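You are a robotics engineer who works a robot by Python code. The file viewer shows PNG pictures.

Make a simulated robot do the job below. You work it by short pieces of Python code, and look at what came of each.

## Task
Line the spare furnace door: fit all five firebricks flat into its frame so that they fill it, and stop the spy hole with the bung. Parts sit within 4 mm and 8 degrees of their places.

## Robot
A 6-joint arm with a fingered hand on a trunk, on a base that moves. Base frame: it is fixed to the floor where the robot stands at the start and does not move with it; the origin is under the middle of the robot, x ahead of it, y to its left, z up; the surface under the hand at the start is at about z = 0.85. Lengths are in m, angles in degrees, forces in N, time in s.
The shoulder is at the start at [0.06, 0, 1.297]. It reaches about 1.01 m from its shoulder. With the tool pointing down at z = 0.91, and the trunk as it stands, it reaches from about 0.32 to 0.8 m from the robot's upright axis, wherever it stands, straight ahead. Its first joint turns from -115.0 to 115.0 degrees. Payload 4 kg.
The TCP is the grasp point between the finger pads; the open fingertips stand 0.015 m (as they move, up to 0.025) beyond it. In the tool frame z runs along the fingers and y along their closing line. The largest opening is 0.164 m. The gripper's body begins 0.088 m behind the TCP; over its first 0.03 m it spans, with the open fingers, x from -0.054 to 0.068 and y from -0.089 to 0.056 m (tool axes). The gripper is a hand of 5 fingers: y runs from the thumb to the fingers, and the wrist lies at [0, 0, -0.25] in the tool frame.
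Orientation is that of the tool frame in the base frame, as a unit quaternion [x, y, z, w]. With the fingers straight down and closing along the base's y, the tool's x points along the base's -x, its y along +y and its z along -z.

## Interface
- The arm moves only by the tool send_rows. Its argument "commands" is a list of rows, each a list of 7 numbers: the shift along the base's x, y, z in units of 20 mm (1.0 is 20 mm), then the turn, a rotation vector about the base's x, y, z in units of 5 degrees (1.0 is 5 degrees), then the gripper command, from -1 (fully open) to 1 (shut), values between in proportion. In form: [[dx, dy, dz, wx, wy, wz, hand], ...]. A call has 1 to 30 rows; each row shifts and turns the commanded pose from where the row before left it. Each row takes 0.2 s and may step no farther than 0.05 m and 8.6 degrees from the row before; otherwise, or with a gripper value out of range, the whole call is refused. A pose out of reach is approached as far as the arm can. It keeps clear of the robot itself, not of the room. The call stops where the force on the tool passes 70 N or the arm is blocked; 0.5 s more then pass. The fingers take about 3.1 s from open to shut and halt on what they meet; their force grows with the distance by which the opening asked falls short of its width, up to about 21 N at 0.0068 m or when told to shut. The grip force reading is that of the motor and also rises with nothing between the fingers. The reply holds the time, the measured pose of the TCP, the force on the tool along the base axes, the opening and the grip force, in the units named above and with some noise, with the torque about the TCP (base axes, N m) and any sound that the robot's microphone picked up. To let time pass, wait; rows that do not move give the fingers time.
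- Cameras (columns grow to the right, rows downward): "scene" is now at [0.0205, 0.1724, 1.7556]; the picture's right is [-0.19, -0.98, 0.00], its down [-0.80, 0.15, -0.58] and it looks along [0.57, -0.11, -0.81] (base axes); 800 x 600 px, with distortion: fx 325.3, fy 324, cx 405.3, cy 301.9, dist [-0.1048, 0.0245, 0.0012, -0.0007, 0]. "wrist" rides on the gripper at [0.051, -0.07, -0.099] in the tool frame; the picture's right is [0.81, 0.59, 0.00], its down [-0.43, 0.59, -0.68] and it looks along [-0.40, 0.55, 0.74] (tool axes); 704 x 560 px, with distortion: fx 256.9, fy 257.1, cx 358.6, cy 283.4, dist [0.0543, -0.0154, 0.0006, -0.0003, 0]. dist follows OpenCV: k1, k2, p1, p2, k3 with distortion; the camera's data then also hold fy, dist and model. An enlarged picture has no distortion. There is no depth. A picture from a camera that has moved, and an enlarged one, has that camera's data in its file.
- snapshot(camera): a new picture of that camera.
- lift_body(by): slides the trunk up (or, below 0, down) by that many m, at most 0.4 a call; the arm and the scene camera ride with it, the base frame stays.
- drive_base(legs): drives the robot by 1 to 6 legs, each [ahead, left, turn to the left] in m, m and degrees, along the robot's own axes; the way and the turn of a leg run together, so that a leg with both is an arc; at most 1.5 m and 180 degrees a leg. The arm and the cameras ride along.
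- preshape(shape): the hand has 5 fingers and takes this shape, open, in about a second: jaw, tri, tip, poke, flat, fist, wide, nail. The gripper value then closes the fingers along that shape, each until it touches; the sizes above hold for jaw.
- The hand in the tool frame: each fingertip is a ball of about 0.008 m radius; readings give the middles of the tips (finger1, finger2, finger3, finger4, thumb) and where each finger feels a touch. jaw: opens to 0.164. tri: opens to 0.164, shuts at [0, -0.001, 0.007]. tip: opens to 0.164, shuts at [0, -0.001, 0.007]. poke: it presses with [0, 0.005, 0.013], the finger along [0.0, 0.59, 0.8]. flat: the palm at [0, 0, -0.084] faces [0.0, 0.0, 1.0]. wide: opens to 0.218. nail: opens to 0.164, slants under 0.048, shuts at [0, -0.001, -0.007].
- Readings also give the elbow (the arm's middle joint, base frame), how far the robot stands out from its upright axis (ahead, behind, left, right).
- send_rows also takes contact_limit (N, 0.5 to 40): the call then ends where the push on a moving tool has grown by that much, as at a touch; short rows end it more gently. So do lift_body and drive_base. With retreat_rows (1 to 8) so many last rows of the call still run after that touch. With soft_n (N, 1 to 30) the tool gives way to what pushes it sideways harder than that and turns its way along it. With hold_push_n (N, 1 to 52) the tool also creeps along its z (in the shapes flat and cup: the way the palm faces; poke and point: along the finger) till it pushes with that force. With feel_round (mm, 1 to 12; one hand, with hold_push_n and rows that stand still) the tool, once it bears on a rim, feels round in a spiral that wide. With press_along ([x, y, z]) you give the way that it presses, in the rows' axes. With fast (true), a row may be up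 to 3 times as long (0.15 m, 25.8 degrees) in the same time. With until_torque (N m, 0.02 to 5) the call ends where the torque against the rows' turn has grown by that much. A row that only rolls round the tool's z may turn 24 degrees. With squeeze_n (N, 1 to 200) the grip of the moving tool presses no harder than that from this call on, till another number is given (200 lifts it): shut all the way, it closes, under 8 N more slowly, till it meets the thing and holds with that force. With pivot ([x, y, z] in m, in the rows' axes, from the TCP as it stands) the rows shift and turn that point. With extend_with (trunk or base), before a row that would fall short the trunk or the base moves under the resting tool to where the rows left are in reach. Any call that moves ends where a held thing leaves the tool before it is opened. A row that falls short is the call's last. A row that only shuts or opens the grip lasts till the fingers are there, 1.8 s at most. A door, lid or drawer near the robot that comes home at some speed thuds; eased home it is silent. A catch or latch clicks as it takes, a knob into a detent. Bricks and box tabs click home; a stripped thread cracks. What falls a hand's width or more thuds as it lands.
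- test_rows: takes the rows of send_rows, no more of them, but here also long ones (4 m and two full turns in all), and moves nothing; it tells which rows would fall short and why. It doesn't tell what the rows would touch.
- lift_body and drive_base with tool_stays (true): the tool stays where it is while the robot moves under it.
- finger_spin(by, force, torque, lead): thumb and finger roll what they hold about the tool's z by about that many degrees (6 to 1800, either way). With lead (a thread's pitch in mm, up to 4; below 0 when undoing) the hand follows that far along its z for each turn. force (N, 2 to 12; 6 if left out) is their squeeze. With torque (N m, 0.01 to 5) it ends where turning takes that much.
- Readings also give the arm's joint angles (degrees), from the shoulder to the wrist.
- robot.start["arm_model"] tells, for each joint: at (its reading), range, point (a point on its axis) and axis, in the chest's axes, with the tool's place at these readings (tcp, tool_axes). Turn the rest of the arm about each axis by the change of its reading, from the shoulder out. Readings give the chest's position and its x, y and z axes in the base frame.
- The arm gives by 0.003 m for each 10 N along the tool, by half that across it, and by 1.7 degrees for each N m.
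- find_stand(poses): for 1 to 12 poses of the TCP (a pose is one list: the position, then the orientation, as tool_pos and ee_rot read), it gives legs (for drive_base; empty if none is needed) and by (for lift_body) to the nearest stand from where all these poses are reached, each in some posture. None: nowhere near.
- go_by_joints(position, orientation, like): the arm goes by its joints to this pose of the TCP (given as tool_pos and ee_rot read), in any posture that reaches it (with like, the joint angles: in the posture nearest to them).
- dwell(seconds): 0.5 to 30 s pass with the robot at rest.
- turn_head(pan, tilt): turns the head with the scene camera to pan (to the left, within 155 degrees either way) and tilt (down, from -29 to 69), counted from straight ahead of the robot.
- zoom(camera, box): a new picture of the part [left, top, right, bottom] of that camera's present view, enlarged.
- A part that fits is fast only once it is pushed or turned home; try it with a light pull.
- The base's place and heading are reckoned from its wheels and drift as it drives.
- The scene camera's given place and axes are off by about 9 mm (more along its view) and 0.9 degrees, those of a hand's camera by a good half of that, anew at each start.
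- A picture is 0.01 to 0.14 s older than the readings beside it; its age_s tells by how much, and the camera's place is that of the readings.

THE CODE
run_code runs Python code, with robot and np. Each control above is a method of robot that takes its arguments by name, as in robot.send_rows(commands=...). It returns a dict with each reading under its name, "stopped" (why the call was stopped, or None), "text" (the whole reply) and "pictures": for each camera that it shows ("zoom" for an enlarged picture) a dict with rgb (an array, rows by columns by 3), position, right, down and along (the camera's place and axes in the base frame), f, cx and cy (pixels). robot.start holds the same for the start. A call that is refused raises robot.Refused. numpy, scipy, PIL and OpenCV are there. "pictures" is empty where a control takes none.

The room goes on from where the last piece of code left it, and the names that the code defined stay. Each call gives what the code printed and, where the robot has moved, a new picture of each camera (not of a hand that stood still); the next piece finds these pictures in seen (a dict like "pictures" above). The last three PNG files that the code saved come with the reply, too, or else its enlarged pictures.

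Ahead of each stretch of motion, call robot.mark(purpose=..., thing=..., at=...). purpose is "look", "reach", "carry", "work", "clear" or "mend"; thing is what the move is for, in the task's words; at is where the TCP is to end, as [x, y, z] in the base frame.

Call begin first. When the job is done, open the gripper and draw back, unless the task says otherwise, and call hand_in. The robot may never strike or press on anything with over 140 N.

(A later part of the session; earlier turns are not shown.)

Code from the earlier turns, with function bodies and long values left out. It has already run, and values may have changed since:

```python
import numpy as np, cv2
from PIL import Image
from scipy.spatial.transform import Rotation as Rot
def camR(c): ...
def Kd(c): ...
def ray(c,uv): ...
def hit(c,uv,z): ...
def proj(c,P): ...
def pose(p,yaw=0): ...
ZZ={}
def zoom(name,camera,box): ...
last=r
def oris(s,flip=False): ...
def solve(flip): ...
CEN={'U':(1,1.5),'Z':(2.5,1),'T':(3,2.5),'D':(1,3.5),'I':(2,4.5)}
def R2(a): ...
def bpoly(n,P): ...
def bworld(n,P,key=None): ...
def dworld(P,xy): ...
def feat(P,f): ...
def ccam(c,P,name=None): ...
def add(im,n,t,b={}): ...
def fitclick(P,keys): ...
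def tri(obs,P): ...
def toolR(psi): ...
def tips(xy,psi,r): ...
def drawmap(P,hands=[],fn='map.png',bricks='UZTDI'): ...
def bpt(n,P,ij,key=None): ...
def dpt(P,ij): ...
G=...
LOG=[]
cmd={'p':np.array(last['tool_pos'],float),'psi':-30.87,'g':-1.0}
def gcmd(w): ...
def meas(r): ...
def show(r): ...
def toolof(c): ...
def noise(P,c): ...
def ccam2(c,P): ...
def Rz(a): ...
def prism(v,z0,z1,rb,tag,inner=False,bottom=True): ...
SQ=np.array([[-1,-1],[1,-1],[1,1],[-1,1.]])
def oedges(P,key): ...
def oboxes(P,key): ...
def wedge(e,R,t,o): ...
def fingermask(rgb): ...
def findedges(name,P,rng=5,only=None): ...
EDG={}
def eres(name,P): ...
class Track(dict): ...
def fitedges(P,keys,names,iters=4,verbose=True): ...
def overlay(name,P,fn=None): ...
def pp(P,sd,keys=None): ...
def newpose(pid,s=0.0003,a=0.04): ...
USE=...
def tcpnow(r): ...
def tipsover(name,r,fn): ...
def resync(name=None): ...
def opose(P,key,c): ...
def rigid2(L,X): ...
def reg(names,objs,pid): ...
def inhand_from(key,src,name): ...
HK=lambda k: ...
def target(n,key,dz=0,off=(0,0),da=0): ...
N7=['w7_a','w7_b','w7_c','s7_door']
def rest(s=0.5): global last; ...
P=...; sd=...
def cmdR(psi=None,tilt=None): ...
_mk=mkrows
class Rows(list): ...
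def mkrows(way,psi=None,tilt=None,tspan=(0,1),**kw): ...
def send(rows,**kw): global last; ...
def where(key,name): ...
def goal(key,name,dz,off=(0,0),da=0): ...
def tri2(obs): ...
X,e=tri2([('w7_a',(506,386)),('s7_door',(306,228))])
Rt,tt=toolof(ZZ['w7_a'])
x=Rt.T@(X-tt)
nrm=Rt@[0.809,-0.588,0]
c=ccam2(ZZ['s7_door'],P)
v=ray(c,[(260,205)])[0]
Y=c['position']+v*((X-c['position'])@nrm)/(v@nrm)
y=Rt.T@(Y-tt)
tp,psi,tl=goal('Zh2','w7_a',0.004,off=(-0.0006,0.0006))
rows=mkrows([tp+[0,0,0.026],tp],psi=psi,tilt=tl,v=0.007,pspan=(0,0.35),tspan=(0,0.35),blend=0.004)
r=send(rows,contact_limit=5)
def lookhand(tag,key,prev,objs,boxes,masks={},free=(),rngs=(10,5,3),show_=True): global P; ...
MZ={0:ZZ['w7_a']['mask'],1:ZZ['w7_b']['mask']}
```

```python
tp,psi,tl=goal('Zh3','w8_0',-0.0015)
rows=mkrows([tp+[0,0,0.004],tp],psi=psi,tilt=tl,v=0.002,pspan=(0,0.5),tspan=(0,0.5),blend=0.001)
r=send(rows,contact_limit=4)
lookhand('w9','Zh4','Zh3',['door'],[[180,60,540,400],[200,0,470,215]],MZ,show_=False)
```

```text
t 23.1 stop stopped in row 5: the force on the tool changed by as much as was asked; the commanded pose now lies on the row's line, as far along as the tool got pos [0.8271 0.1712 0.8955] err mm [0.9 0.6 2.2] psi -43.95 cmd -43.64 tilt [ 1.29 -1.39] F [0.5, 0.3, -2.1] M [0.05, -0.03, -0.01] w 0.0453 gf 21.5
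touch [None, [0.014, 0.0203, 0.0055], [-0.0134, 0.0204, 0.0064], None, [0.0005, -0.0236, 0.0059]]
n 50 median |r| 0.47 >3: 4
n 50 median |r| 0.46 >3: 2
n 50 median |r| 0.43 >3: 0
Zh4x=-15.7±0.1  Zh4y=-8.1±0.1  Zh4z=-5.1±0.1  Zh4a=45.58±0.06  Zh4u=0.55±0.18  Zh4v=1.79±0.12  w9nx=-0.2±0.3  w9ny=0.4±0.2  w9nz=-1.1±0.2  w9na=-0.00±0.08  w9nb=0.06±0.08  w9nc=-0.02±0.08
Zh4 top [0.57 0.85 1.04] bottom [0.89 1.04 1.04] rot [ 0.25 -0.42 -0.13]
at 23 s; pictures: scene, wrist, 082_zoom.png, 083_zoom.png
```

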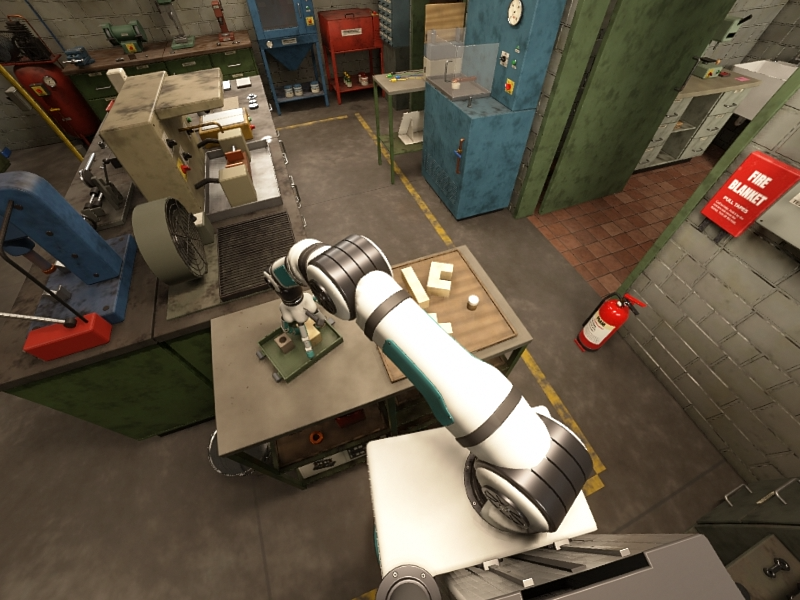

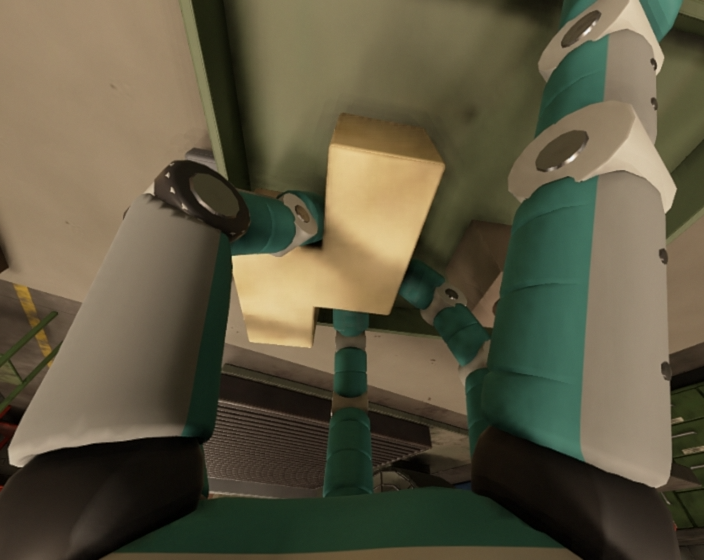

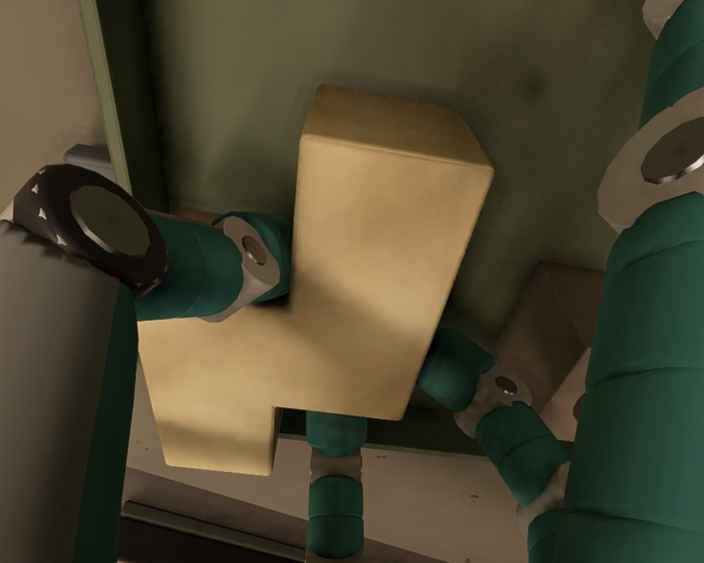

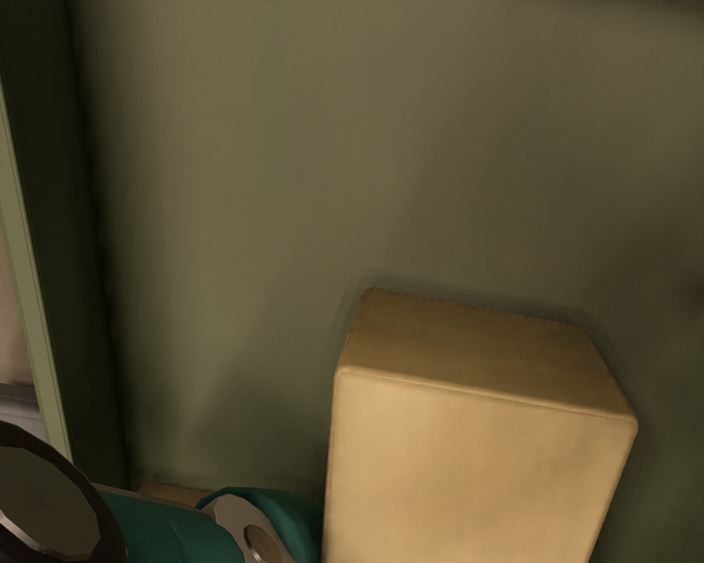

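```python
r=send(mkrows([cmd['p']+[-0.0004,-0.0010,0]],n=2))
lookhand('w10','Zh5','Zh4',['door'],[[180,60,540,400],[200,0,470,215]],MZ,show_=False)
overlay('w10_0',P)
```

```text
t 23.5 stop None pos [0.826  0.1711 0.8975] err mm [-0.7  0.9  2. ] psi -43.95 cmd -43.95 tilt [ 1.29 -1.39] F [0.1, -0.3, -0.7] M [0.04, -0.06, -0.06] w 0.0453 gf 20.9
n 48 median |r| 0.58 >3: 2
n 50 median |r| 0.43 >3: 2
n 50 median |r| 0.41 >3: 1
Zh5x=-15.7±0.1  Zh5y=-8.1±0.1  Zh5z=-5.0±0.1  Zh5a=45.60±0.06  Zh5u=0.52±0.18  Zh5v=1.77±0.11  w10nx=0.3±0.3  w10ny=0.2±0.2  w10nz=-1.1±0.2  w10na=-0.00±0.08  w10nb=0.02±0.08  w10nc=-0.02±0.08
Zh5 top [0.28 0.79 0.94] bottom [0.58 0.97 0.95] rot [ 0.24 -0.38 -0.12]
at 24 s; pictures: scene, wrist, ov_w10_0.png
```

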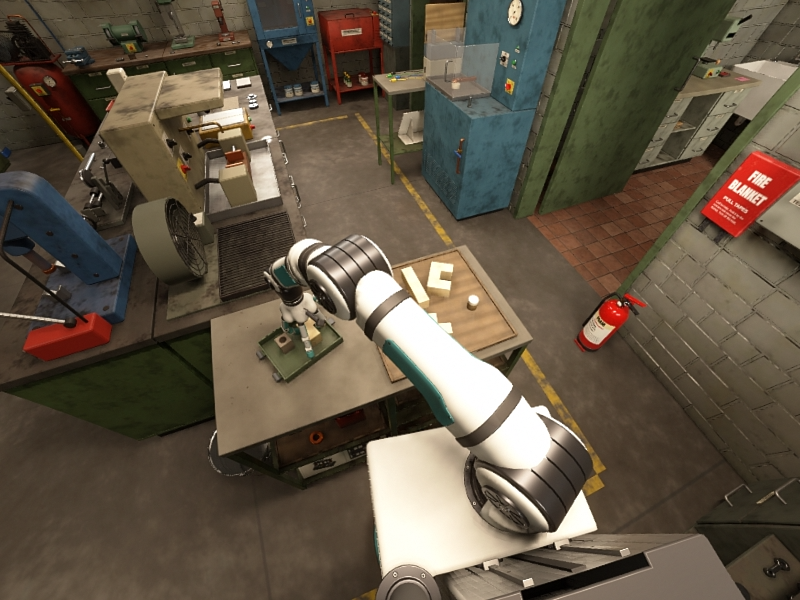

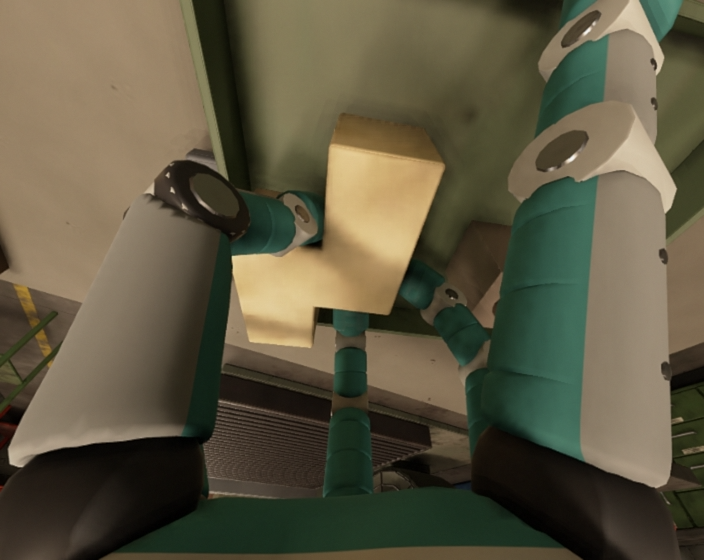

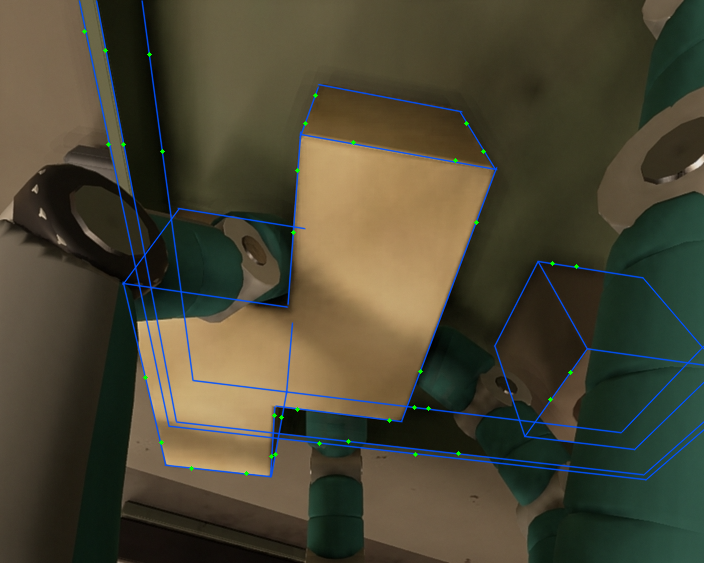

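```python
r=send(mkrows([cmd['p']+[-0.0001,-0.0011,0]],n=2))
lookhand('w11','Zh6','Zh5',['door'],[[180,60,540,400],[200,0,470,215]],MZ,show_=False)
overlay('w11_0',P)
```

```text
t 24.1 stop None pos [0.827  0.1697 0.8964] err mm [0.4 0.6 0.9] psi -43.95 cmd -43.95 tilt [ 1.29 -1.39] F [0.0, 1.0, -1.9] M [0.03, 0.0, 0.0] w 0.0453 gf 21.6
n 46 median |r| 0.48 >3: 8
n 52 median |r| 0.43 >3: 2
n 50 median |r| 0.4 >3: 0
Zh6x=-15.7±0.1  Zh6y=-8.1±0.1  Zh6z=-5.0±0.1  Zh6a=45.67±0.06  Zh6u=0.47±0.18  Zh6v=1.73±0.11  w11nx=-0.2±0.3  w11ny=1.0±0.2  w11nz=-0.8±0.2  w11na=0.02±0.08  w11nb=0.05±0.08  w11nc=-0.02±0.08
Zh6 top [ 0.08 -1.05  0.99] bottom [ 0.34 -0.94  1.  ] rot [ 0.15 -0.35  0.03]
at 24 s; pictures: scene, wrist, ov_w11_0.png
```

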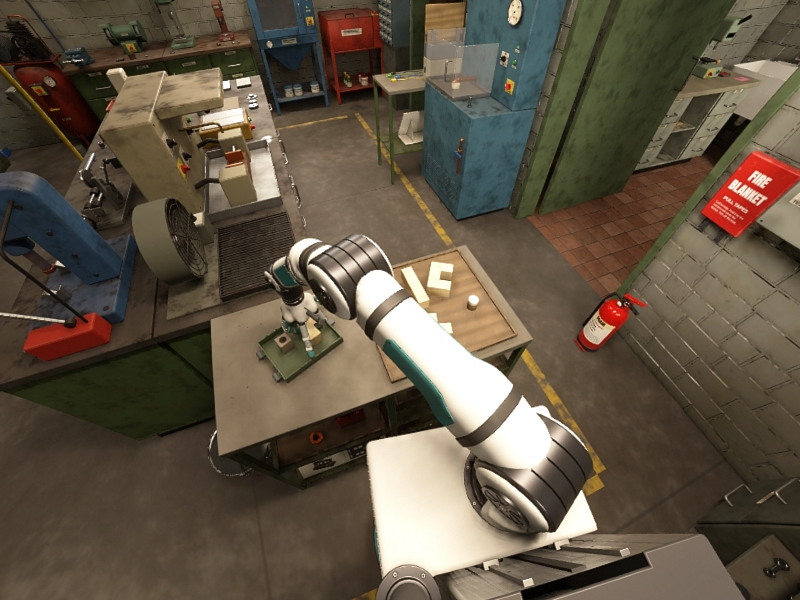

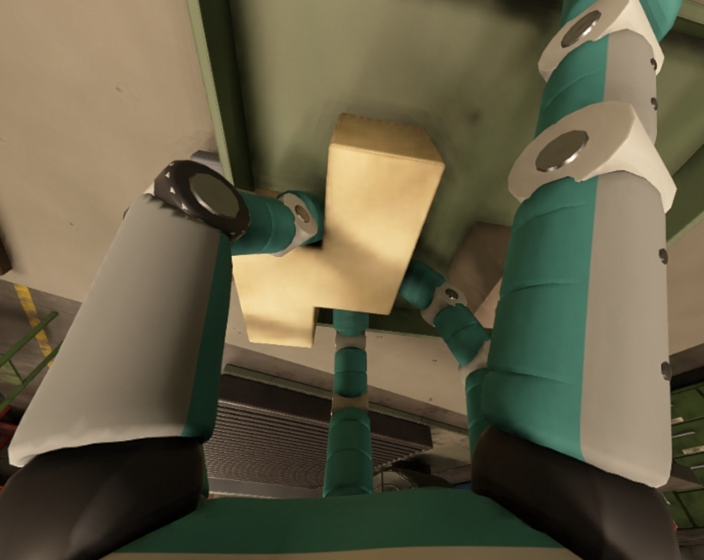

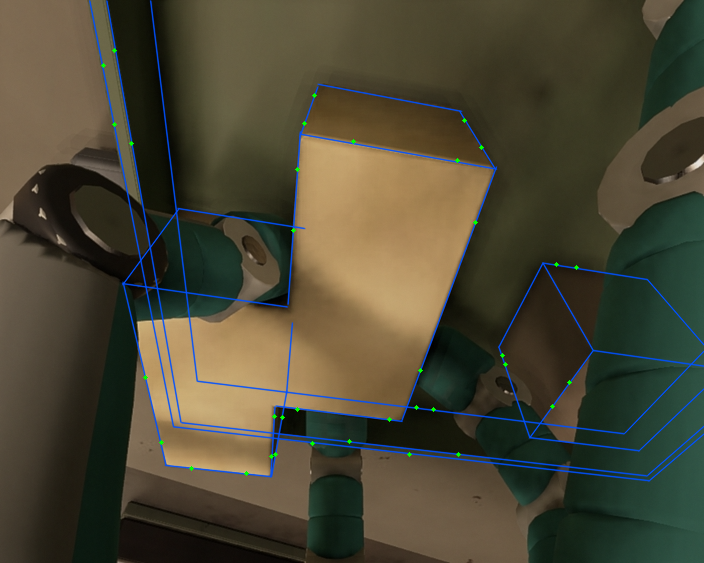

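```python
for x in LOG: print(x['clock'],x['grip_width'],x['fingertips'][0],x['fingertips'][3])
print(last['fingertips'])
R_,t_=opose(P,'Zh6',ZZ['w11_0']);P['Zdx'],P['Zdy']=t_[:2];P['Zda']=np.degrees(np.arctan2(R_[1,0],R_[0,0]))
robot.mark(purpose='clear',thing='Z-shaped firebrick',at=[float(cmd['p'][0]),float(cmd['p'][1]),0.96])
r=send([[0,0,0,0,0,0,gcmd(0.060)]]);print(r['fingertips'],r.get('touch'))
```

```text
6.6 0.0744 [0.1125, -0.036, -0.0111] [-0.1122, -0.0375, -0.0109]
7.9 0.0744 [0.1112, -0.0362, -0.0083] [-0.1122, -0.0375, -0.0109]
9.1 0.0742 [0.1112, -0.0362, -0.0083] [-0.1122, -0.0375, -0.0109]
10.5 0.0738 [0.1112, -0.0362, -0.0083] [-0.1122, -0.0375, -0.0109]
11.9 0.0738 [0.1112, -0.0362, -0.0083] [-0.1122, -0.0375, -0.0109]
14.0 0.0462 [0.1007, -0.0329, -0.0013] [-0.1014, -0.0337, -0.0015]
18.9 0.0457 [0.1005, -0.032, 0.0006] [-0.089, -0.0285, 0.0047]
21.5 0.0453 [0.1005, -0.032, 0.0006] [-0.089, -0.0285, 0.0047]
23.1 0.0453 [0.1005, -0.032, 0.0006] [-0.089, -0.0285, 0.0047]
23.5 0.0453 [0.1005, -0.032, 0.0006] [-0.089, -0.0285, 0.0047]
24.1 0.0453 [0.1005, -0.032, 0.0006] [-0.089, -0.0285, 0.0047]
[[0.1005, -0.032, 0.0006], [0.0182, 0.0252, 0.0061], [-0.0178, 0.0238, 0.0065], [-0.089, -0.0285, 0.0047], [0.0008, -0.0273, 0.0055]]
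t 25.6 stop None pos [0.827  0.1699 0.896 ] err mm [0.4 0.8 0.5] psi -44.05 cmd -43.95 tilt [ 1.29 -1.39] F [1.2, 0.1, -0.9] M [0.01, 0.0, 0.01] w 0.0628 gf 0.1
[[0.1078, -0.0348, -0.0065], [0.0227, 0.0313, 0.0056], [-0.0218, 0.0312, 0.0064], [-0.11, -0.0366, -0.0077], [-0.0005, -0.039, 0.0051]] None
at 26 s; pictures: scene, wrist
```

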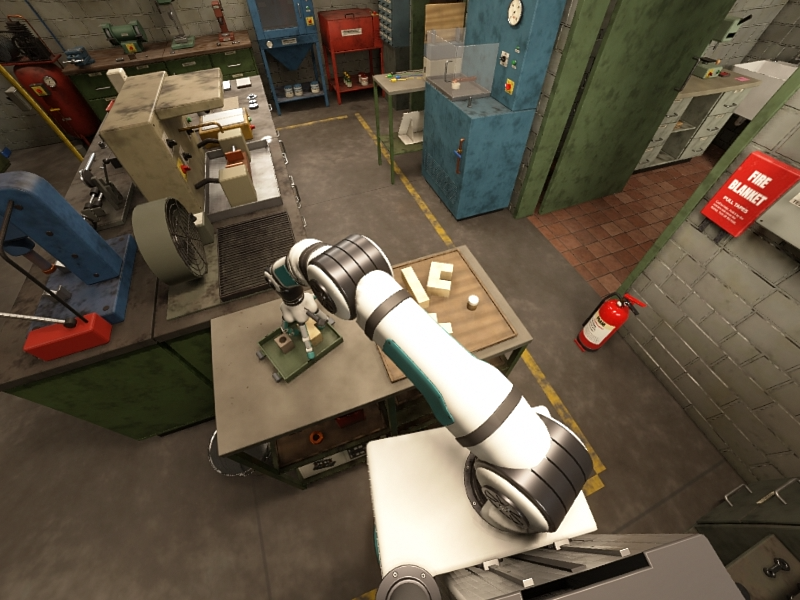

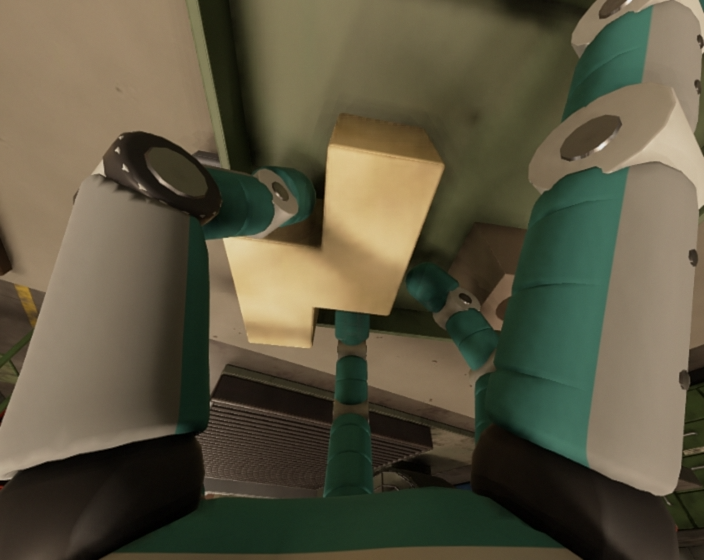

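```python
G['T']=((3.12,2.5),180,0.065)
xy=bpt('T',P,G['T'][0]);print(xy,P['Ta']+270-360)
p0=cmd['p'].copy()
for psi in (52,50,49,48,47,46):
    rows=mkrows([[p0[0],p0[1],0.975],[xy[0],xy[1],0.975],[xy[0],xy[1],0.926]],psi=psi,tilt=[0,0,0],w=0.114,v=0.04,wv=8.2,pspan=(0.14,0.95),gspan=(0.15,0.8),tspan=(0.15,0.7),blend=0.03)
    t=robot.test_rows(commands=list(rows))['text'];print(psi,len(rows),t.split('\n')[0])
```

```text
[ 0.5672 -0.1197] 53.41870147247914
52 19 every row is in reach
50 19 every row is in reach
49 17 every row is in reach
48 17 every row is in reach
47 17 every row is in reach
46 17 every row is in reach
at 26 s; pictures: scene, wrist
```

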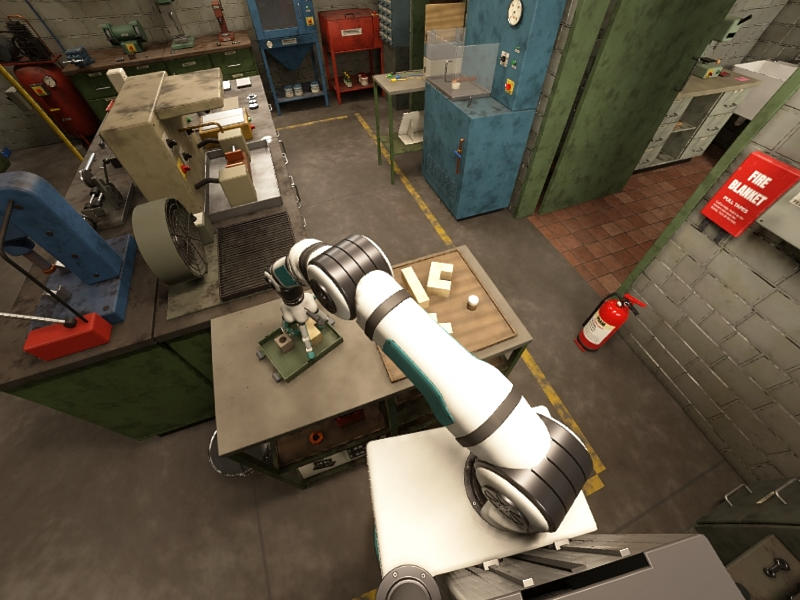

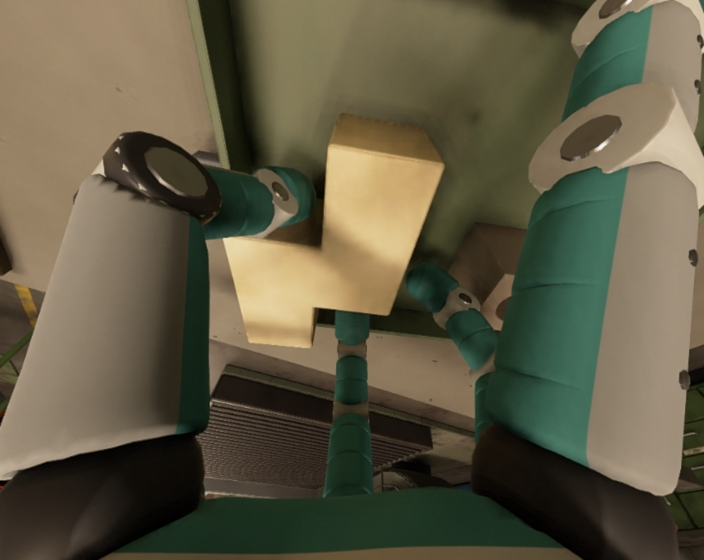

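```python
zoom('w12_0','wrist',[180,60,540,400]);zoom('w12_1','wrist',[200,0,470,215])
rows=mkrows([[p0[0],p0[1],0.975],[xy[0],xy[1],0.975],[xy[0],xy[1],0.926]],psi=49.2,tilt=[0,0,0],w=0.114,v=0.04,wv=8.2,pspan=(0.14,0.95),gspan=(0.2,0.8),tspan=(0.15,0.7),blend=0.03)
robot.mark(purpose='reach',thing='T-shaped firebrick',at=[float(xy[0]),float(xy[1]),0.901])
r=send(rows);print(r['joint angles'],r['fingertips'])
zoom('w13_0','wrist',[170,60,540,400]);zoom('s13_door','scene',[245,290,365,385]);zoom('s13_T','scene',[370,255,500,355])
OB=['door','Zd','U','T','D','I']
reg(['w13_0'],OB,'w13');reg(['s13_door'],OB,'s13')
overlay('w13_0',P);overlay('s13_door',P)
```

```text
t 29.4 stop None pos [ 0.5665 -0.1197  0.9268] err mm [-0.7  0.   0.8] psi 49.54 cmd 49.2 tilt [0.1  0.05] F [-0.3, 0.4, 0.3] M [0.0, -0.01, 0.0] w 0.1113 gf 0.1
[1.2, 43.5, 0.0, 111.1, 0.5, 25.3, -172.2] [[0.1118, -0.0364, -0.011], [0.0379, 0.0517, 0.0062], [-0.0384, 0.052, 0.0071], [-0.1133, -0.0365, -0.011], [-0.0008, -0.0644, 0.0054]]
at 29 s; pictures: scene, wrist, ov_w13_0.png, ov_s13_door.png
```

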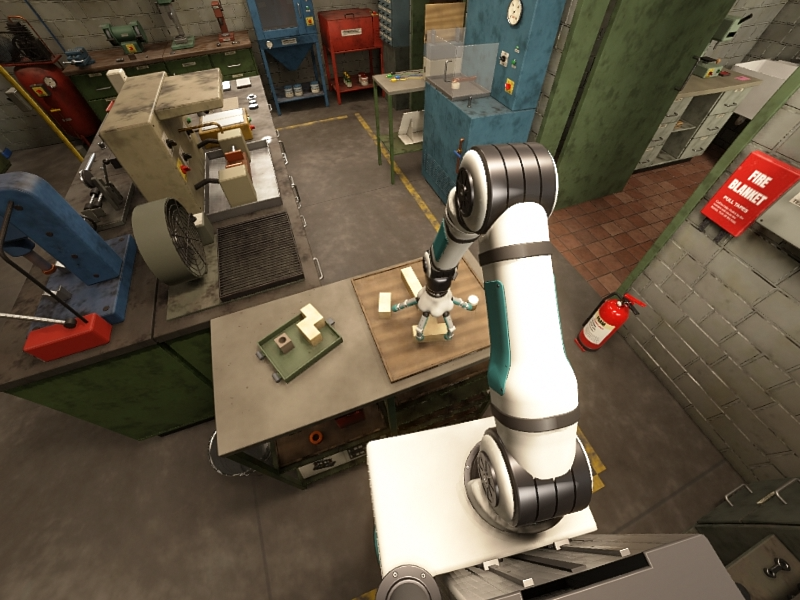

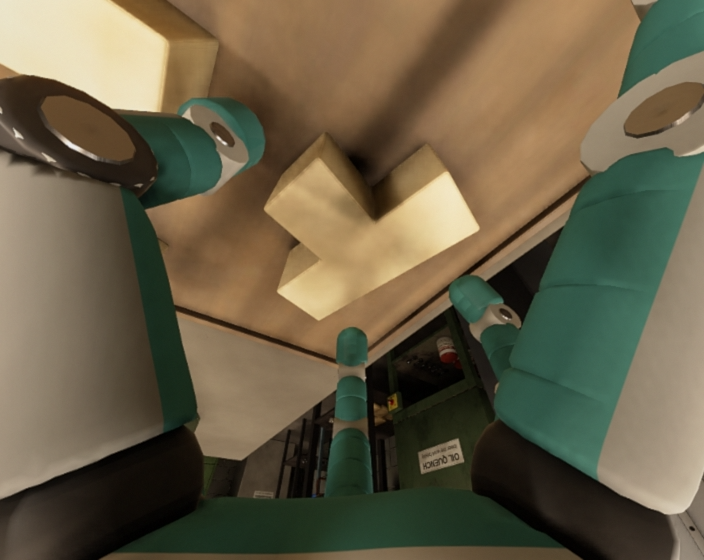

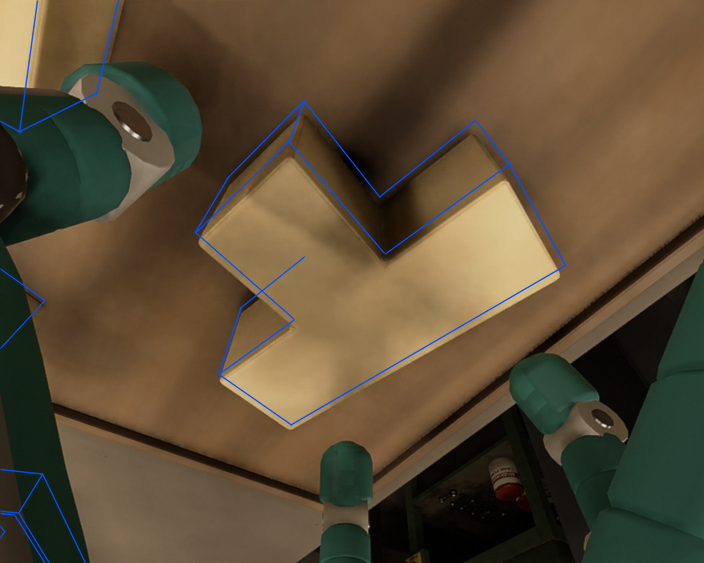

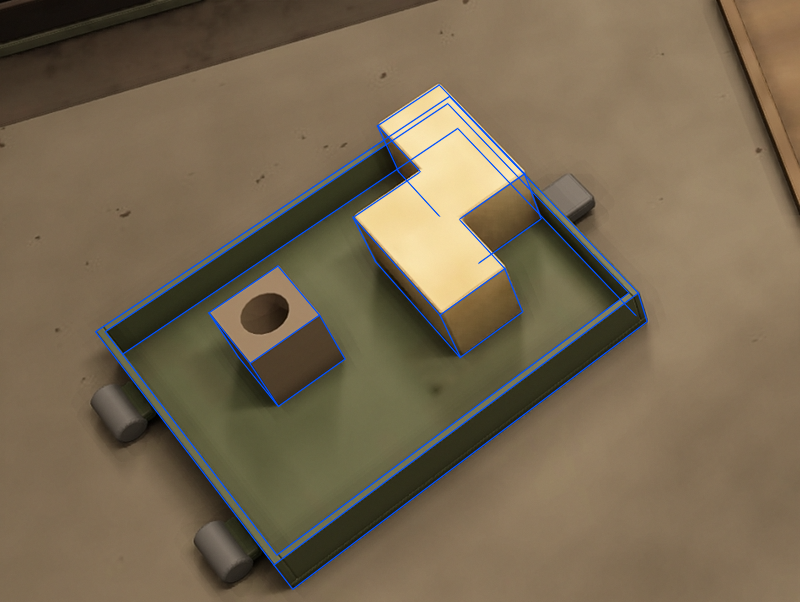

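```python
_op=opose
P['zd']=P['zs']
def opose(P,key,c):
    if key[1:2]=='d' and key!='door': return Rz(P[key+'a']),np.array([P[key+'x'],P[key+'y'],P['zd']])
    return _op(P,key,c)
def where(key,name):
    n=key[0];R,t=opose(P,key,ZZ[name]);Rd=Rz(P['da']);t0=np.r_[dpt(P,CEN[n]),P['zd']]
    top=Rd.T@(t-t0);bot=Rd.T@(t+R@[0,0,-0.045]-t0)+[0,0,0.045]
    print(key,'top',np.round(top*1000,2),'bottom',np.round(bot*1000,2),'rot',np.round(Rot.from_matrix(Rd.T@R).as_rotvec(degrees=True),2))
_goal=goal
def goal(key,name,dz,off=(0,0),da=0): return _goal(key,name,dz+P['zd']-P['zf']-P['H'],off,da)
_target=target
def target(n,key,dz=0,off=(0,0),da=0): return _target(n,key,dz+P['zd']-P['zf']-P['H'],off,da)
reg(['w12_0','w12_1'],['door','Zd'],'w12');reg(['s13_T'],OB,'s13')
ZZ['w12_0']['mask']=[[(560,170),(640,0),(704,0),(704,563),(520,563),(560,400)],[(0,100),(120,130),(290,170),(270,290),(100,310),(100,563),(0,563)],[(415,370),(440,320),(535,390),(590,470),(520,520)],[(300,410),(370,410),(370,563),(300,563)]]
ZZ['w12_1']['mask']=[[(0,340),(140,440),(300,420),(325,510),(325,563),(0,563)]]
NEW=['w12_0','w12_1','w13_0','s13_door','s13_T']
P['T1x'],P['T1y'],P['T1a']=P['Tx'],P['Ty'],P['Ta']
ZZ['w13_0']['objs']=['T1'];EDG['w13_0']=findedges('w13_0',P,16);Q,_=fitedges(P,['T1x','T1y','T1a','w13nz','w13na','w13nb'],['w13_0'],4);EDG['w13_0']=findedges('w13_0',Q,4)
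print([(k,round((Q[k]-P[k])*(1 if k[-1]=='a' else 1000),2)) for k in ('T1x','T1y','T1a')])
ZZ['w13_0']['objs']=OB;EDG['w13_0']=[('T',)+e[1:] for e in EDG['w13_0']]
for k in 'xya': del P['T1'+k]
for n in NEW:
    if n!='w13_0': EDG[n]=findedges(n,P,5)
P,sd=fitedges(P,list(P),USE,5)
for n in NEW: EDG[n]=findedges(n,P,4)
P,sd=fitedges(P,list(P),USE,3)
def summary():
    pp(P,sd,[k for k in sd if not(k[0] in 'ws' and k[1].isdigit()) and k[1:2]!='h'])
    for k in sd:
        if k[0]=='w' and k[1].isdigit() and k.endswith('nx'): print(k[:-2],np.round([P[k[:-1]+a]*1000 for a in 'xyz'],1),np.round([P[k[:-1]+a] for a in 'abc'],2),end=' | ')
    print()
summary();where('Zd','w12_0');overlay('w13_0',P);overlay('s13_T',P)
```

```text
n 30 median |r| 0.48 >3: 4
[('T1x', np.float64(-0.38)), ('T1y', np.float64(3.01)), ('T1a', np.float64(-0.31))]
n 1698 median |r| 0.48 >3: 41
n 1718 median |r| 0.5 >3: 32
p=40.0±0.1  g=0.7±0.0  H=43.8±0.1  zt=860.2±0.7  z0=850.2±0.7  zf=855.9±0.7  zr=879.6±0.7  zs=901.1±0.7  Lx=162.1±0.2  Ly=202.5±0.3  tw=3.4±0.0  dx=809.6±0.8  dy=214.7±0.8  da=1.84±0.09  sx=20.0±0.1  sy=40.1±0.1  ss=38.5±0.1  Ux=691.6±0.5  Uy=-285.6±0.5  Ua=217.62±0.10  Zx=465.2±0.7  Zy=-267.9±0.8  Za=56.33±0.10  Tx=569.2±0.6  Ty=-122.1±0.7  Ta=143.44±0.09  Dx=729.8±0.6  Dy=-68.9±0.6  Da=-41.46±0.13  Ix=721.6±0.5  Iy=-191.6±0.5  Ia=-20.02±0.09  ox=-3.5±0.8  oy=-0.5±0.9  oa=-0.82±0.07  wtx=2.9±0.7  wrx=-0.07±0.04  wty=2.6±0.7  wry=0.68±0.07  wtz=7.0±0.8  wrz=-0.28±0.07  stx=-0.7±1.5  srx=0.86±0.05  sty=-5.6±0.9  sry=-0.02±0.07  stz=4.7±1.8  srz=0.08±0.08  Z1x=481.3±0.7  Z1y=-224.8±0.7  Z1a=53.64±0.10  Zdx=831.9±0.8  Zdy=154.1±0.7  Zda=1.94±0.11  zd=900.9±0.8
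w0 [0.3 0.5 0.3] [ 0.09 -0.06 -0.01] | w1 [-1.2 -1.7  0.6] [ 0.1  -0.1   0.06] | w2 [-0.3 -0.   0.9] [ 0.02 -0.    0.03] | w3 [ 0.3  2.3 -0.3] [-0.02  0.09 -0.24] | w4 [ 0.2 -0.3 -0.2] [ 0.05 -0.08  0.15] | w7 [ 0.4 -0.2  0.8] [-0.1   0.01  0.01] | w8 [0.4 0.1 0.4] [ 0.01 -0.   -0.03] | w9 [-0.3 -0.1 -0.7] [-0.02  0.05 -0.01] | w10 [ 0.2 -0.3 -0.7] [-0.02  0.02 -0.02] | w11 [-0.2  0.6 -0.5] [ 0.01  0.05 -0.02] | w13 [ 0.1 -0.8 -0.1] [-0.06 -0.03  0.11] | w12 [-0.1  0.3 -0.5] [0.04 0.07 0.02] | 
Zd top [ 0.3  -1.29  0.  ] bottom [ 0.3  -1.29 -0.  ] rot [0.   0.   0.11]
at 29 s; pictures: ov_w13_0.png, ov_s13_T.png
```

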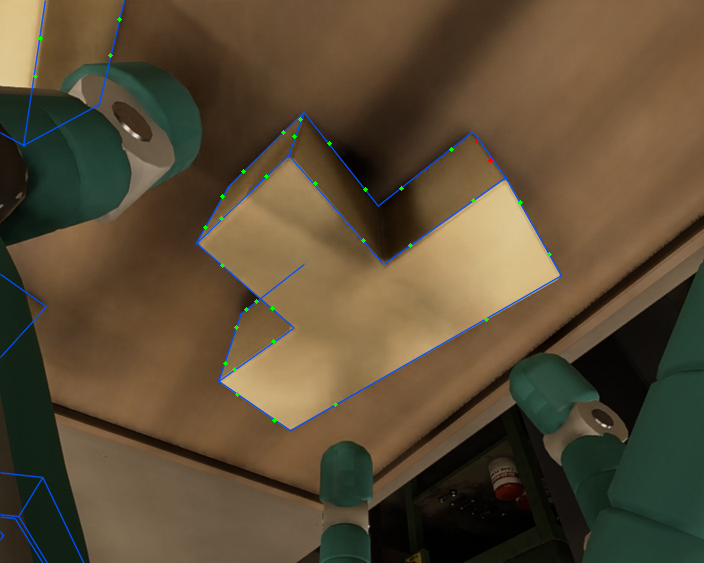

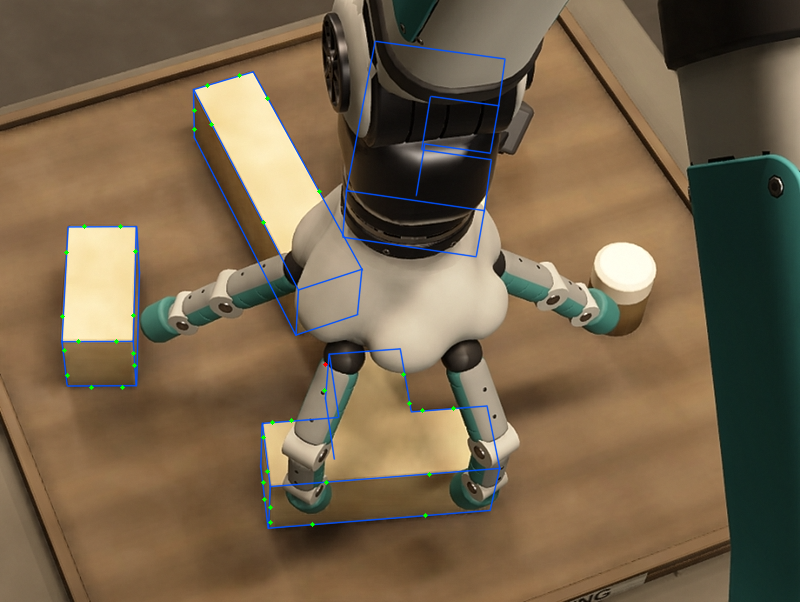

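```python
xy=bpt('T',P,G['T'][0]);print(xy)
r=send(mkrows([[xy[0],xy[1],0.915],[xy[0],xy[1],0.9015]],v=0.008,blend=0.004),contact_limit=6)
if not r['stopped']:
    r=send([[0,0,0,0,0,0,gcmd(0.076)]])
    print(r['fingertips'],r.get('touch'))
```

```text
[ 0.5653 -0.1192]
t 31.0 stop None pos [ 0.5648 -0.1194  0.903 ] err mm [-0.5 -0.2  1.5] psi 49.44 cmd 49.2 tilt [0.16 0.2 ] F [0.5, 0.2, 0.3] M [-0.03, -0.01, 0.01] w 0.1113 gf 0.0
t 32.5 stop None pos [ 0.5646 -0.1194  0.903 ] err mm [-0.7 -0.2  1.5] psi 49.44 cmd 49.2 tilt [0.31 0.14] F [0.2, 0.1, 0.6] M [-0.02, -0.02, 0.05] w 0.0815 gf 19.1
[[0.1038, -0.0344, -0.0031], [0.026, 0.0391, 0.0065], [-0.0274, 0.0405, 0.006], [-0.1041, -0.0339, -0.0034], [-0.0002, -0.0484, 0.0059]] [None, [0.0262, 0.0344, 0.0054], [-0.0277, 0.0356, 0.0062], None, [0.0002, -0.0438, 0.0053]]
at 32 s; pictures: scene, wrist
```

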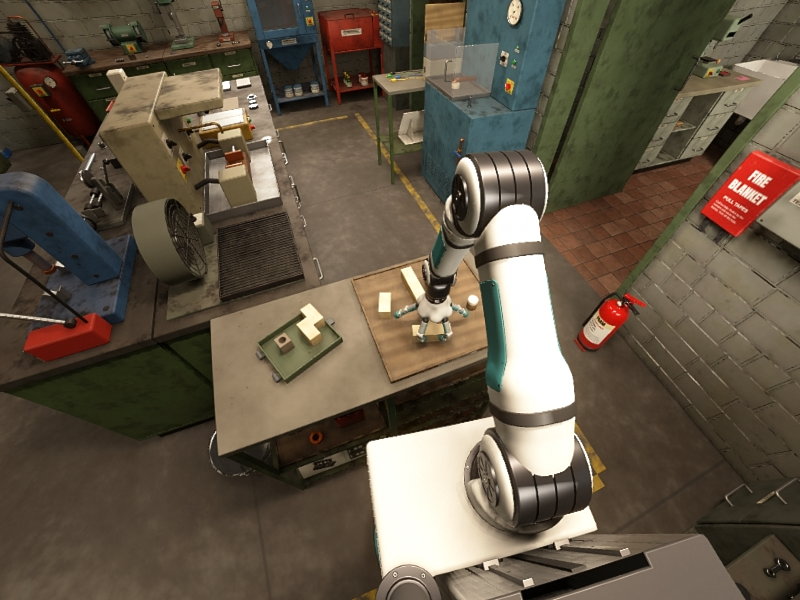

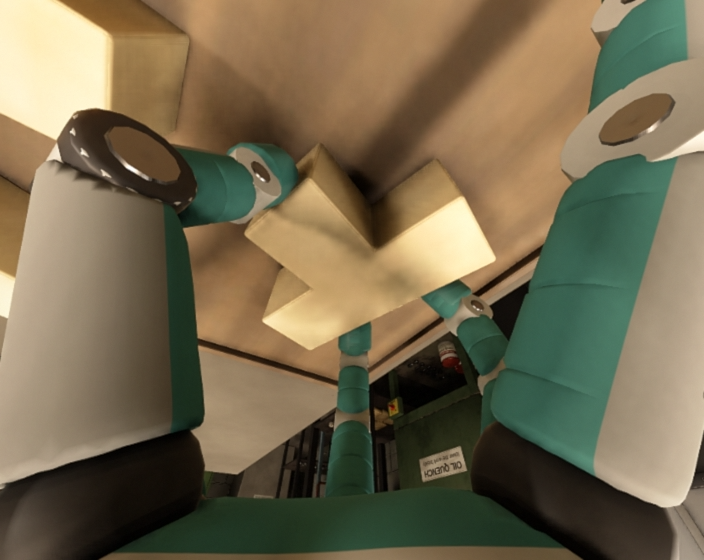

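```python
def firsthand(tag,key,src,box,mask=[],rngs=(16,8,3)):
    global P
    n=tag+'_0';zoom(n,'wrist',box);ZZ[n]['objs']=[key];ZZ[n]['pid']=None;ZZ[n]['mask']=mask
    inhand_from(key,src,n)
    for rng in rngs:
        EDG[n]=findedges(n,P,rng);P,s_=fitedges(P,HK(key),[n],4,verbose=False)
    pp(P,s_);overlay(n,P);print(len(EDG[n]),np.round(np.abs(eres(n,P)).max(),1))
firsthand('w14','Th','T',[200,90,540,380])
```

```text
Thx=-2.3±0.1  Thy=-5.7±0.1  Thz=-2.9±0.1  Tha=92.57±0.10  Thu=0.35±0.19  Thv=0.20±0.15
14 1.5
at 32 s; pictures: ov_w14_0.png
```

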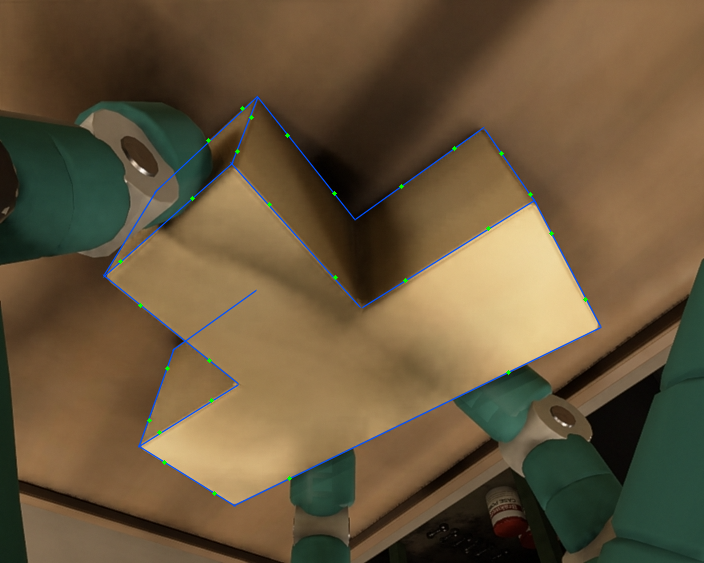

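```python
tp,psi=target('T','Th',0.053,off=(0.0003,-0.0005));psi=(psi+180)%360-180;print(tp,psi)
p0=cmd['p'].copy()
rows=mkrows([[p0[0],p0[1],0.985],[tp[0],tp[1],0.985],tp],psi=psi,v=0.04,wv=8.3,pspan=(0.1,0.95),blend=0.035)
# let the lift finish early
print(len(rows),robot.test_rows(commands=list(rows))['text'].split('\n')[0]);print(np.round(np.array(rows)[:8],2))
robot.mark(purpose='carry',thing='T-shaped firebrick',at=[float(tp[0]),float(tp[1]),float(tp[2]-0.053)])
r=send(rows);print(r['fingertips'])
MT={0:[[(0,0),(60,60),(230,100),(215,200),(100,270),(0,563)]]}
N=lookhand('w15','Th2','Th',['door','Zd'],[[170,40,570,400]],{},rngs=(8,5,3))
zoom('s15_door','scene',[245,290,365,385]);Image.fromarray(ZZ['s15_door']['rgb']).save('s15.png')
```

```text
[0.8557 0.2177 0.951 ] -90.72919023495186
23 every row is in reach
[[ 0.    0.    0.31  0.    0.    0.    0.07]
 [ 0.    0.    0.75  0.    0.    0.    0.07]
 [ 0.    0.    1.19  0.    0.   -0.38  0.07]
 [ 0.17  0.2   1.27  0.    0.   -0.91  0.07]
 [ 0.72  0.84  0.63  0.    0.   -1.45  0.07]
 [ 0.86  1.    0.03  0.    0.   -1.61  0.07]
 [ 0.86  1.    0.    0.    0.   -1.61  0.07]
 [ 0.86  1.    0.    0.    0.   -1.61  0.07]]
t 37.7 stop None pos [0.8548 0.2182 0.9511] err mm [-0.9  0.5  0.1] psi -90.24 cmd -90.73 tilt [-0.   -0.16] F [0.0, -0.3, -2.2] M [-0.01, -0.03, 0.0] w 0.0816 gf 17.9
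[[0.0883, -0.0288, 0.0046], [0.0278, 0.0365, 0.0057], [-0.0288, 0.0389, 0.0073], [-0.095, -0.0304, 0.0042], [0.0003, -0.051, 0.0074]]
n 60 median |r| 0.43 >3: 2
n 64 median |r| 0.4 >3: 0
n 64 median |r| 0.41 >3: 0
Th2x=-2.2±0.1  Th2y=-7.8±0.1  Th2z=-2.4±0.1  Th2a=92.78±0.11  Th2u=0.41±0.21  Th2v=0.37±0.16  w15nx=0.1±0.2  w15ny=-0.4±0.2  w15nz=0.7±0.2  w15na=-0.00±0.06  w15nb=-0.04±0.07  w15nc=0.09±0.05
Th2 top [-0.27 -1.34 53.77] bottom [ 0.11 -1.11 53.77] rot [ 0.29 -0.48  0.77]
at 38 s; pictures: scene, wrist, ov_w15_0.png, s15.png
```

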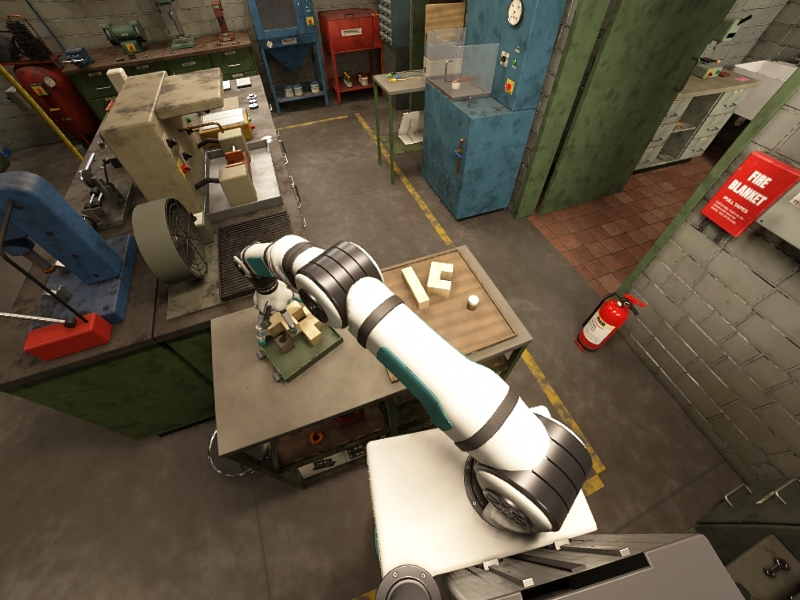

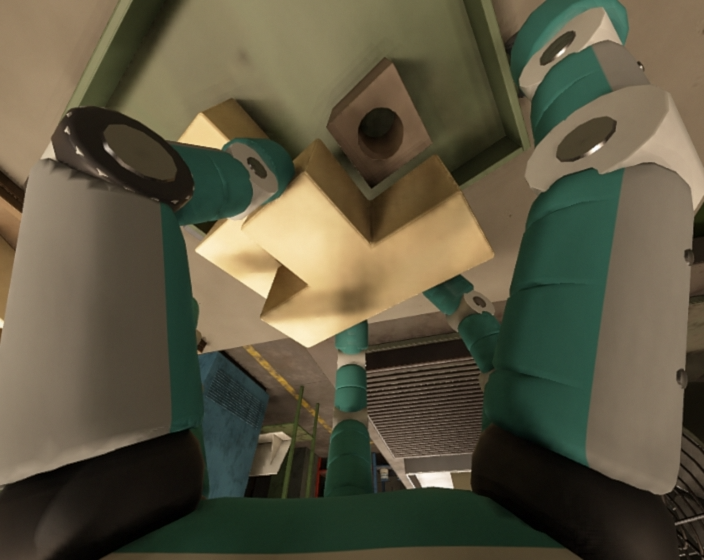

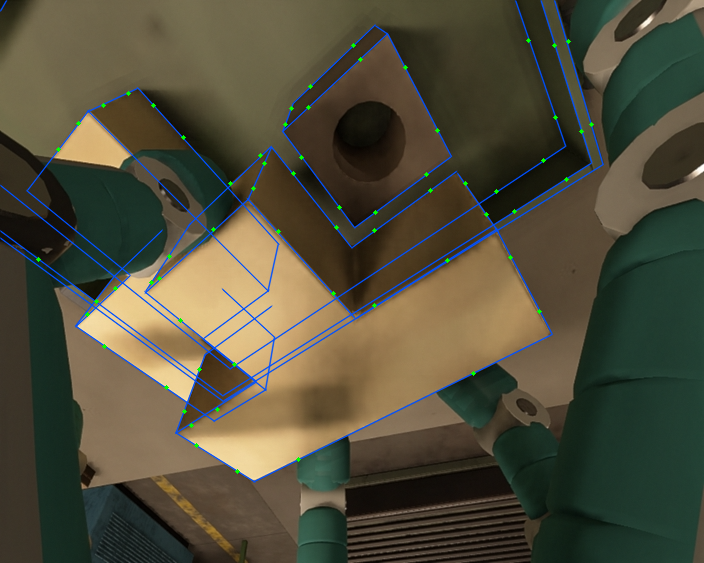

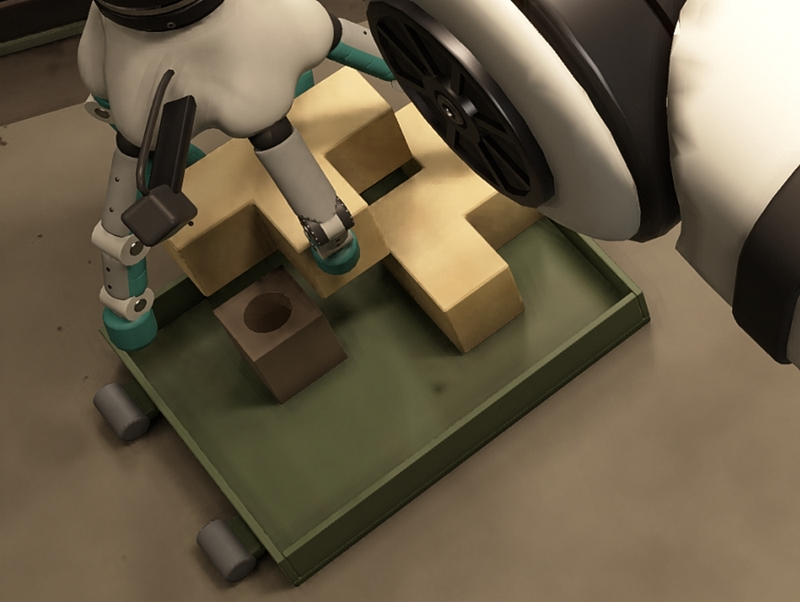

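```python
def sdist(pts,poly):
    return np.array([-cv2.pointPolygonTest((poly*1000).astype(np.float32),(float(x*1000),float(y*1000)),True) for x,y in pts])
def dense(v): return np.concatenate([v[k]+np.linspace(0,1,9)[:-1,None]*(v[(k+1)%len(v)]-v[k]) for k in range(len(v))])
def gaps(poly,seated):
    out={'wall':(-sdist(poly,dworld(P,SQ*[P['Lx']/2,P['Ly']/2]))).min()}
    obs={'spy':dworld(P,SQ*P['ss']/2+[P['sx'],P['sy']])}
    for k in seated: obs[k]=bworld(k[0],P,k)
    for k,o in obs.items(): out[k]=min(sdist(dense(poly),o).min(),sdist(dense(o),poly).min())
    return out
def heldgaps(key,name,seated):
    R,t=opose(P,key,ZZ[name]);v=bpoly(key[0],P);w=(np.c_[v,np.full(len(v),-0.045)]@R.T+t)[:,:2]
    print('gaps at the bottom',{k:round(x,2) for k,x in gaps(w,seated).items()})
def best(n,seated):
    from scipy.optimize import minimize
    def f(x):
        w=bpoly(n,P)@R2(P['da']+x[2]).T+dpt(P,np.array(CEN[n])+x[:2]/1000/P['p'])
        g=np.array(list(gaps(w,seated).values()));return np.log(np.exp(-4*g).sum())/4+0.01*(x@x)
    x=minimize(f,np.zeros(3),method='Nelder-Mead',options=dict(initial_simplex=np.r_[np.zeros((1,3)),np.eye(3)*0.4],xatol=0.02,fatol=0.005)).x
    w=bpoly(n,P)@R2(P['da']+x[2]).T+dpt(P,np.array(CEN[n])+x[:2]/1000/P['p']);print('best',np.round(x,2),{k:round(v,2) for k,v in gaps(w,seated).items()})
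    return x[:2]/1000,x[2]
P,sd=fitedges(P,list(P),USE,3);where('Th2','w15_0');where('Zd','w15_0');heldgaps('Th2','w15_0',['Zd'])
off,da=best('T',['Zd'])
tp,psi,tl=goal('Th2','w15_0',0.018,off=off,da=da);print(tp,psi,tl)
rows=mkrows([tp+[0,0,0.031],tp],psi=psi,tilt=tl,v=0.005,pspan=(0,0.2),tspan=(0,0.2),blend=0.002)
r=send(rows,contact_limit=4)
N=lookhand('w16','Th3','Th2',['door','Zd'],[[170,40,570,400]],{},rngs=(8,5,3));heldgaps('Th3','w16_0',['Zd']);print(r['fingertips'])
```

```text
n 1782 median |r| 0.5 >3: 32
Th2 top [-0.28 -1.34 53.76] bottom [ 0.09 -1.1  53.76] rot [ 0.29 -0.48  0.76]
Zd top [ 0.24 -1.28  0.  ] bottom [ 0.24 -1.28 -0.  ] rot [0.   0.   0.09]
gaps at the bottom {'wall': np.float64(0.83), 'spy': np.float64(0.76), 'Zd': np.float64(1.12)}
best [ 0.28 -0.24  0.  ] {'wall': np.float64(1.41), 'spy': np.float64(1.73), 'Zd': np.float64(1.48)}
[0.8562 0.2187 0.9151] -91.48447557765222 [-0.4616 -0.3147  0.    ]
t 40.0 stop None pos [0.8564 0.2187 0.9151] err mm [ 0.2 -0.  -0. ] psi -91.14 cmd -91.48 tilt [-0.65 -0.32] F [0.5, -0.8, -1.8] M [0.02, 0.03, -0.03] w 0.0819 gf 19.0
n 56 median |r| 0.42 >3: 2
n 50 median |r| 0.42 >3: 0
n 52 median |r| 0.44 >3: 0
Th3x=-2.1±0.1  Th3y=-7.9±0.1  Th3z=-2.5±0.1  Th3a=92.80±0.13  Th3u=0.46±0.25  Th3v=0.33±0.20  w16nx=-0.2±0.2  w16ny=-0.0±0.2  w16nz=-0.7±0.2  w16na=-0.01±0.06  w16nb=0.04±0.07  w16nc=0.03±0.05
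Th3 top [-0.28 -0.61 16.71] bottom [-0.3  -0.72 16.71] rot [-0.14  0.03 -0.11]
gaps at the bottom {'wall': np.float64(1.88), 'spy': np.float64(1.19), 'Zd': np.float64(0.77)}
[[0.0883, -0.0288, 0.0046], [0.0274, 0.0369, 0.0062], [-0.0288, 0.0389, 0.0073], [-0.095, -0.0304, 0.0042], [0.0003, -0.051, 0.0074]]
at 40 s; pictures: scene, wrist, ov_w16_0.png
```

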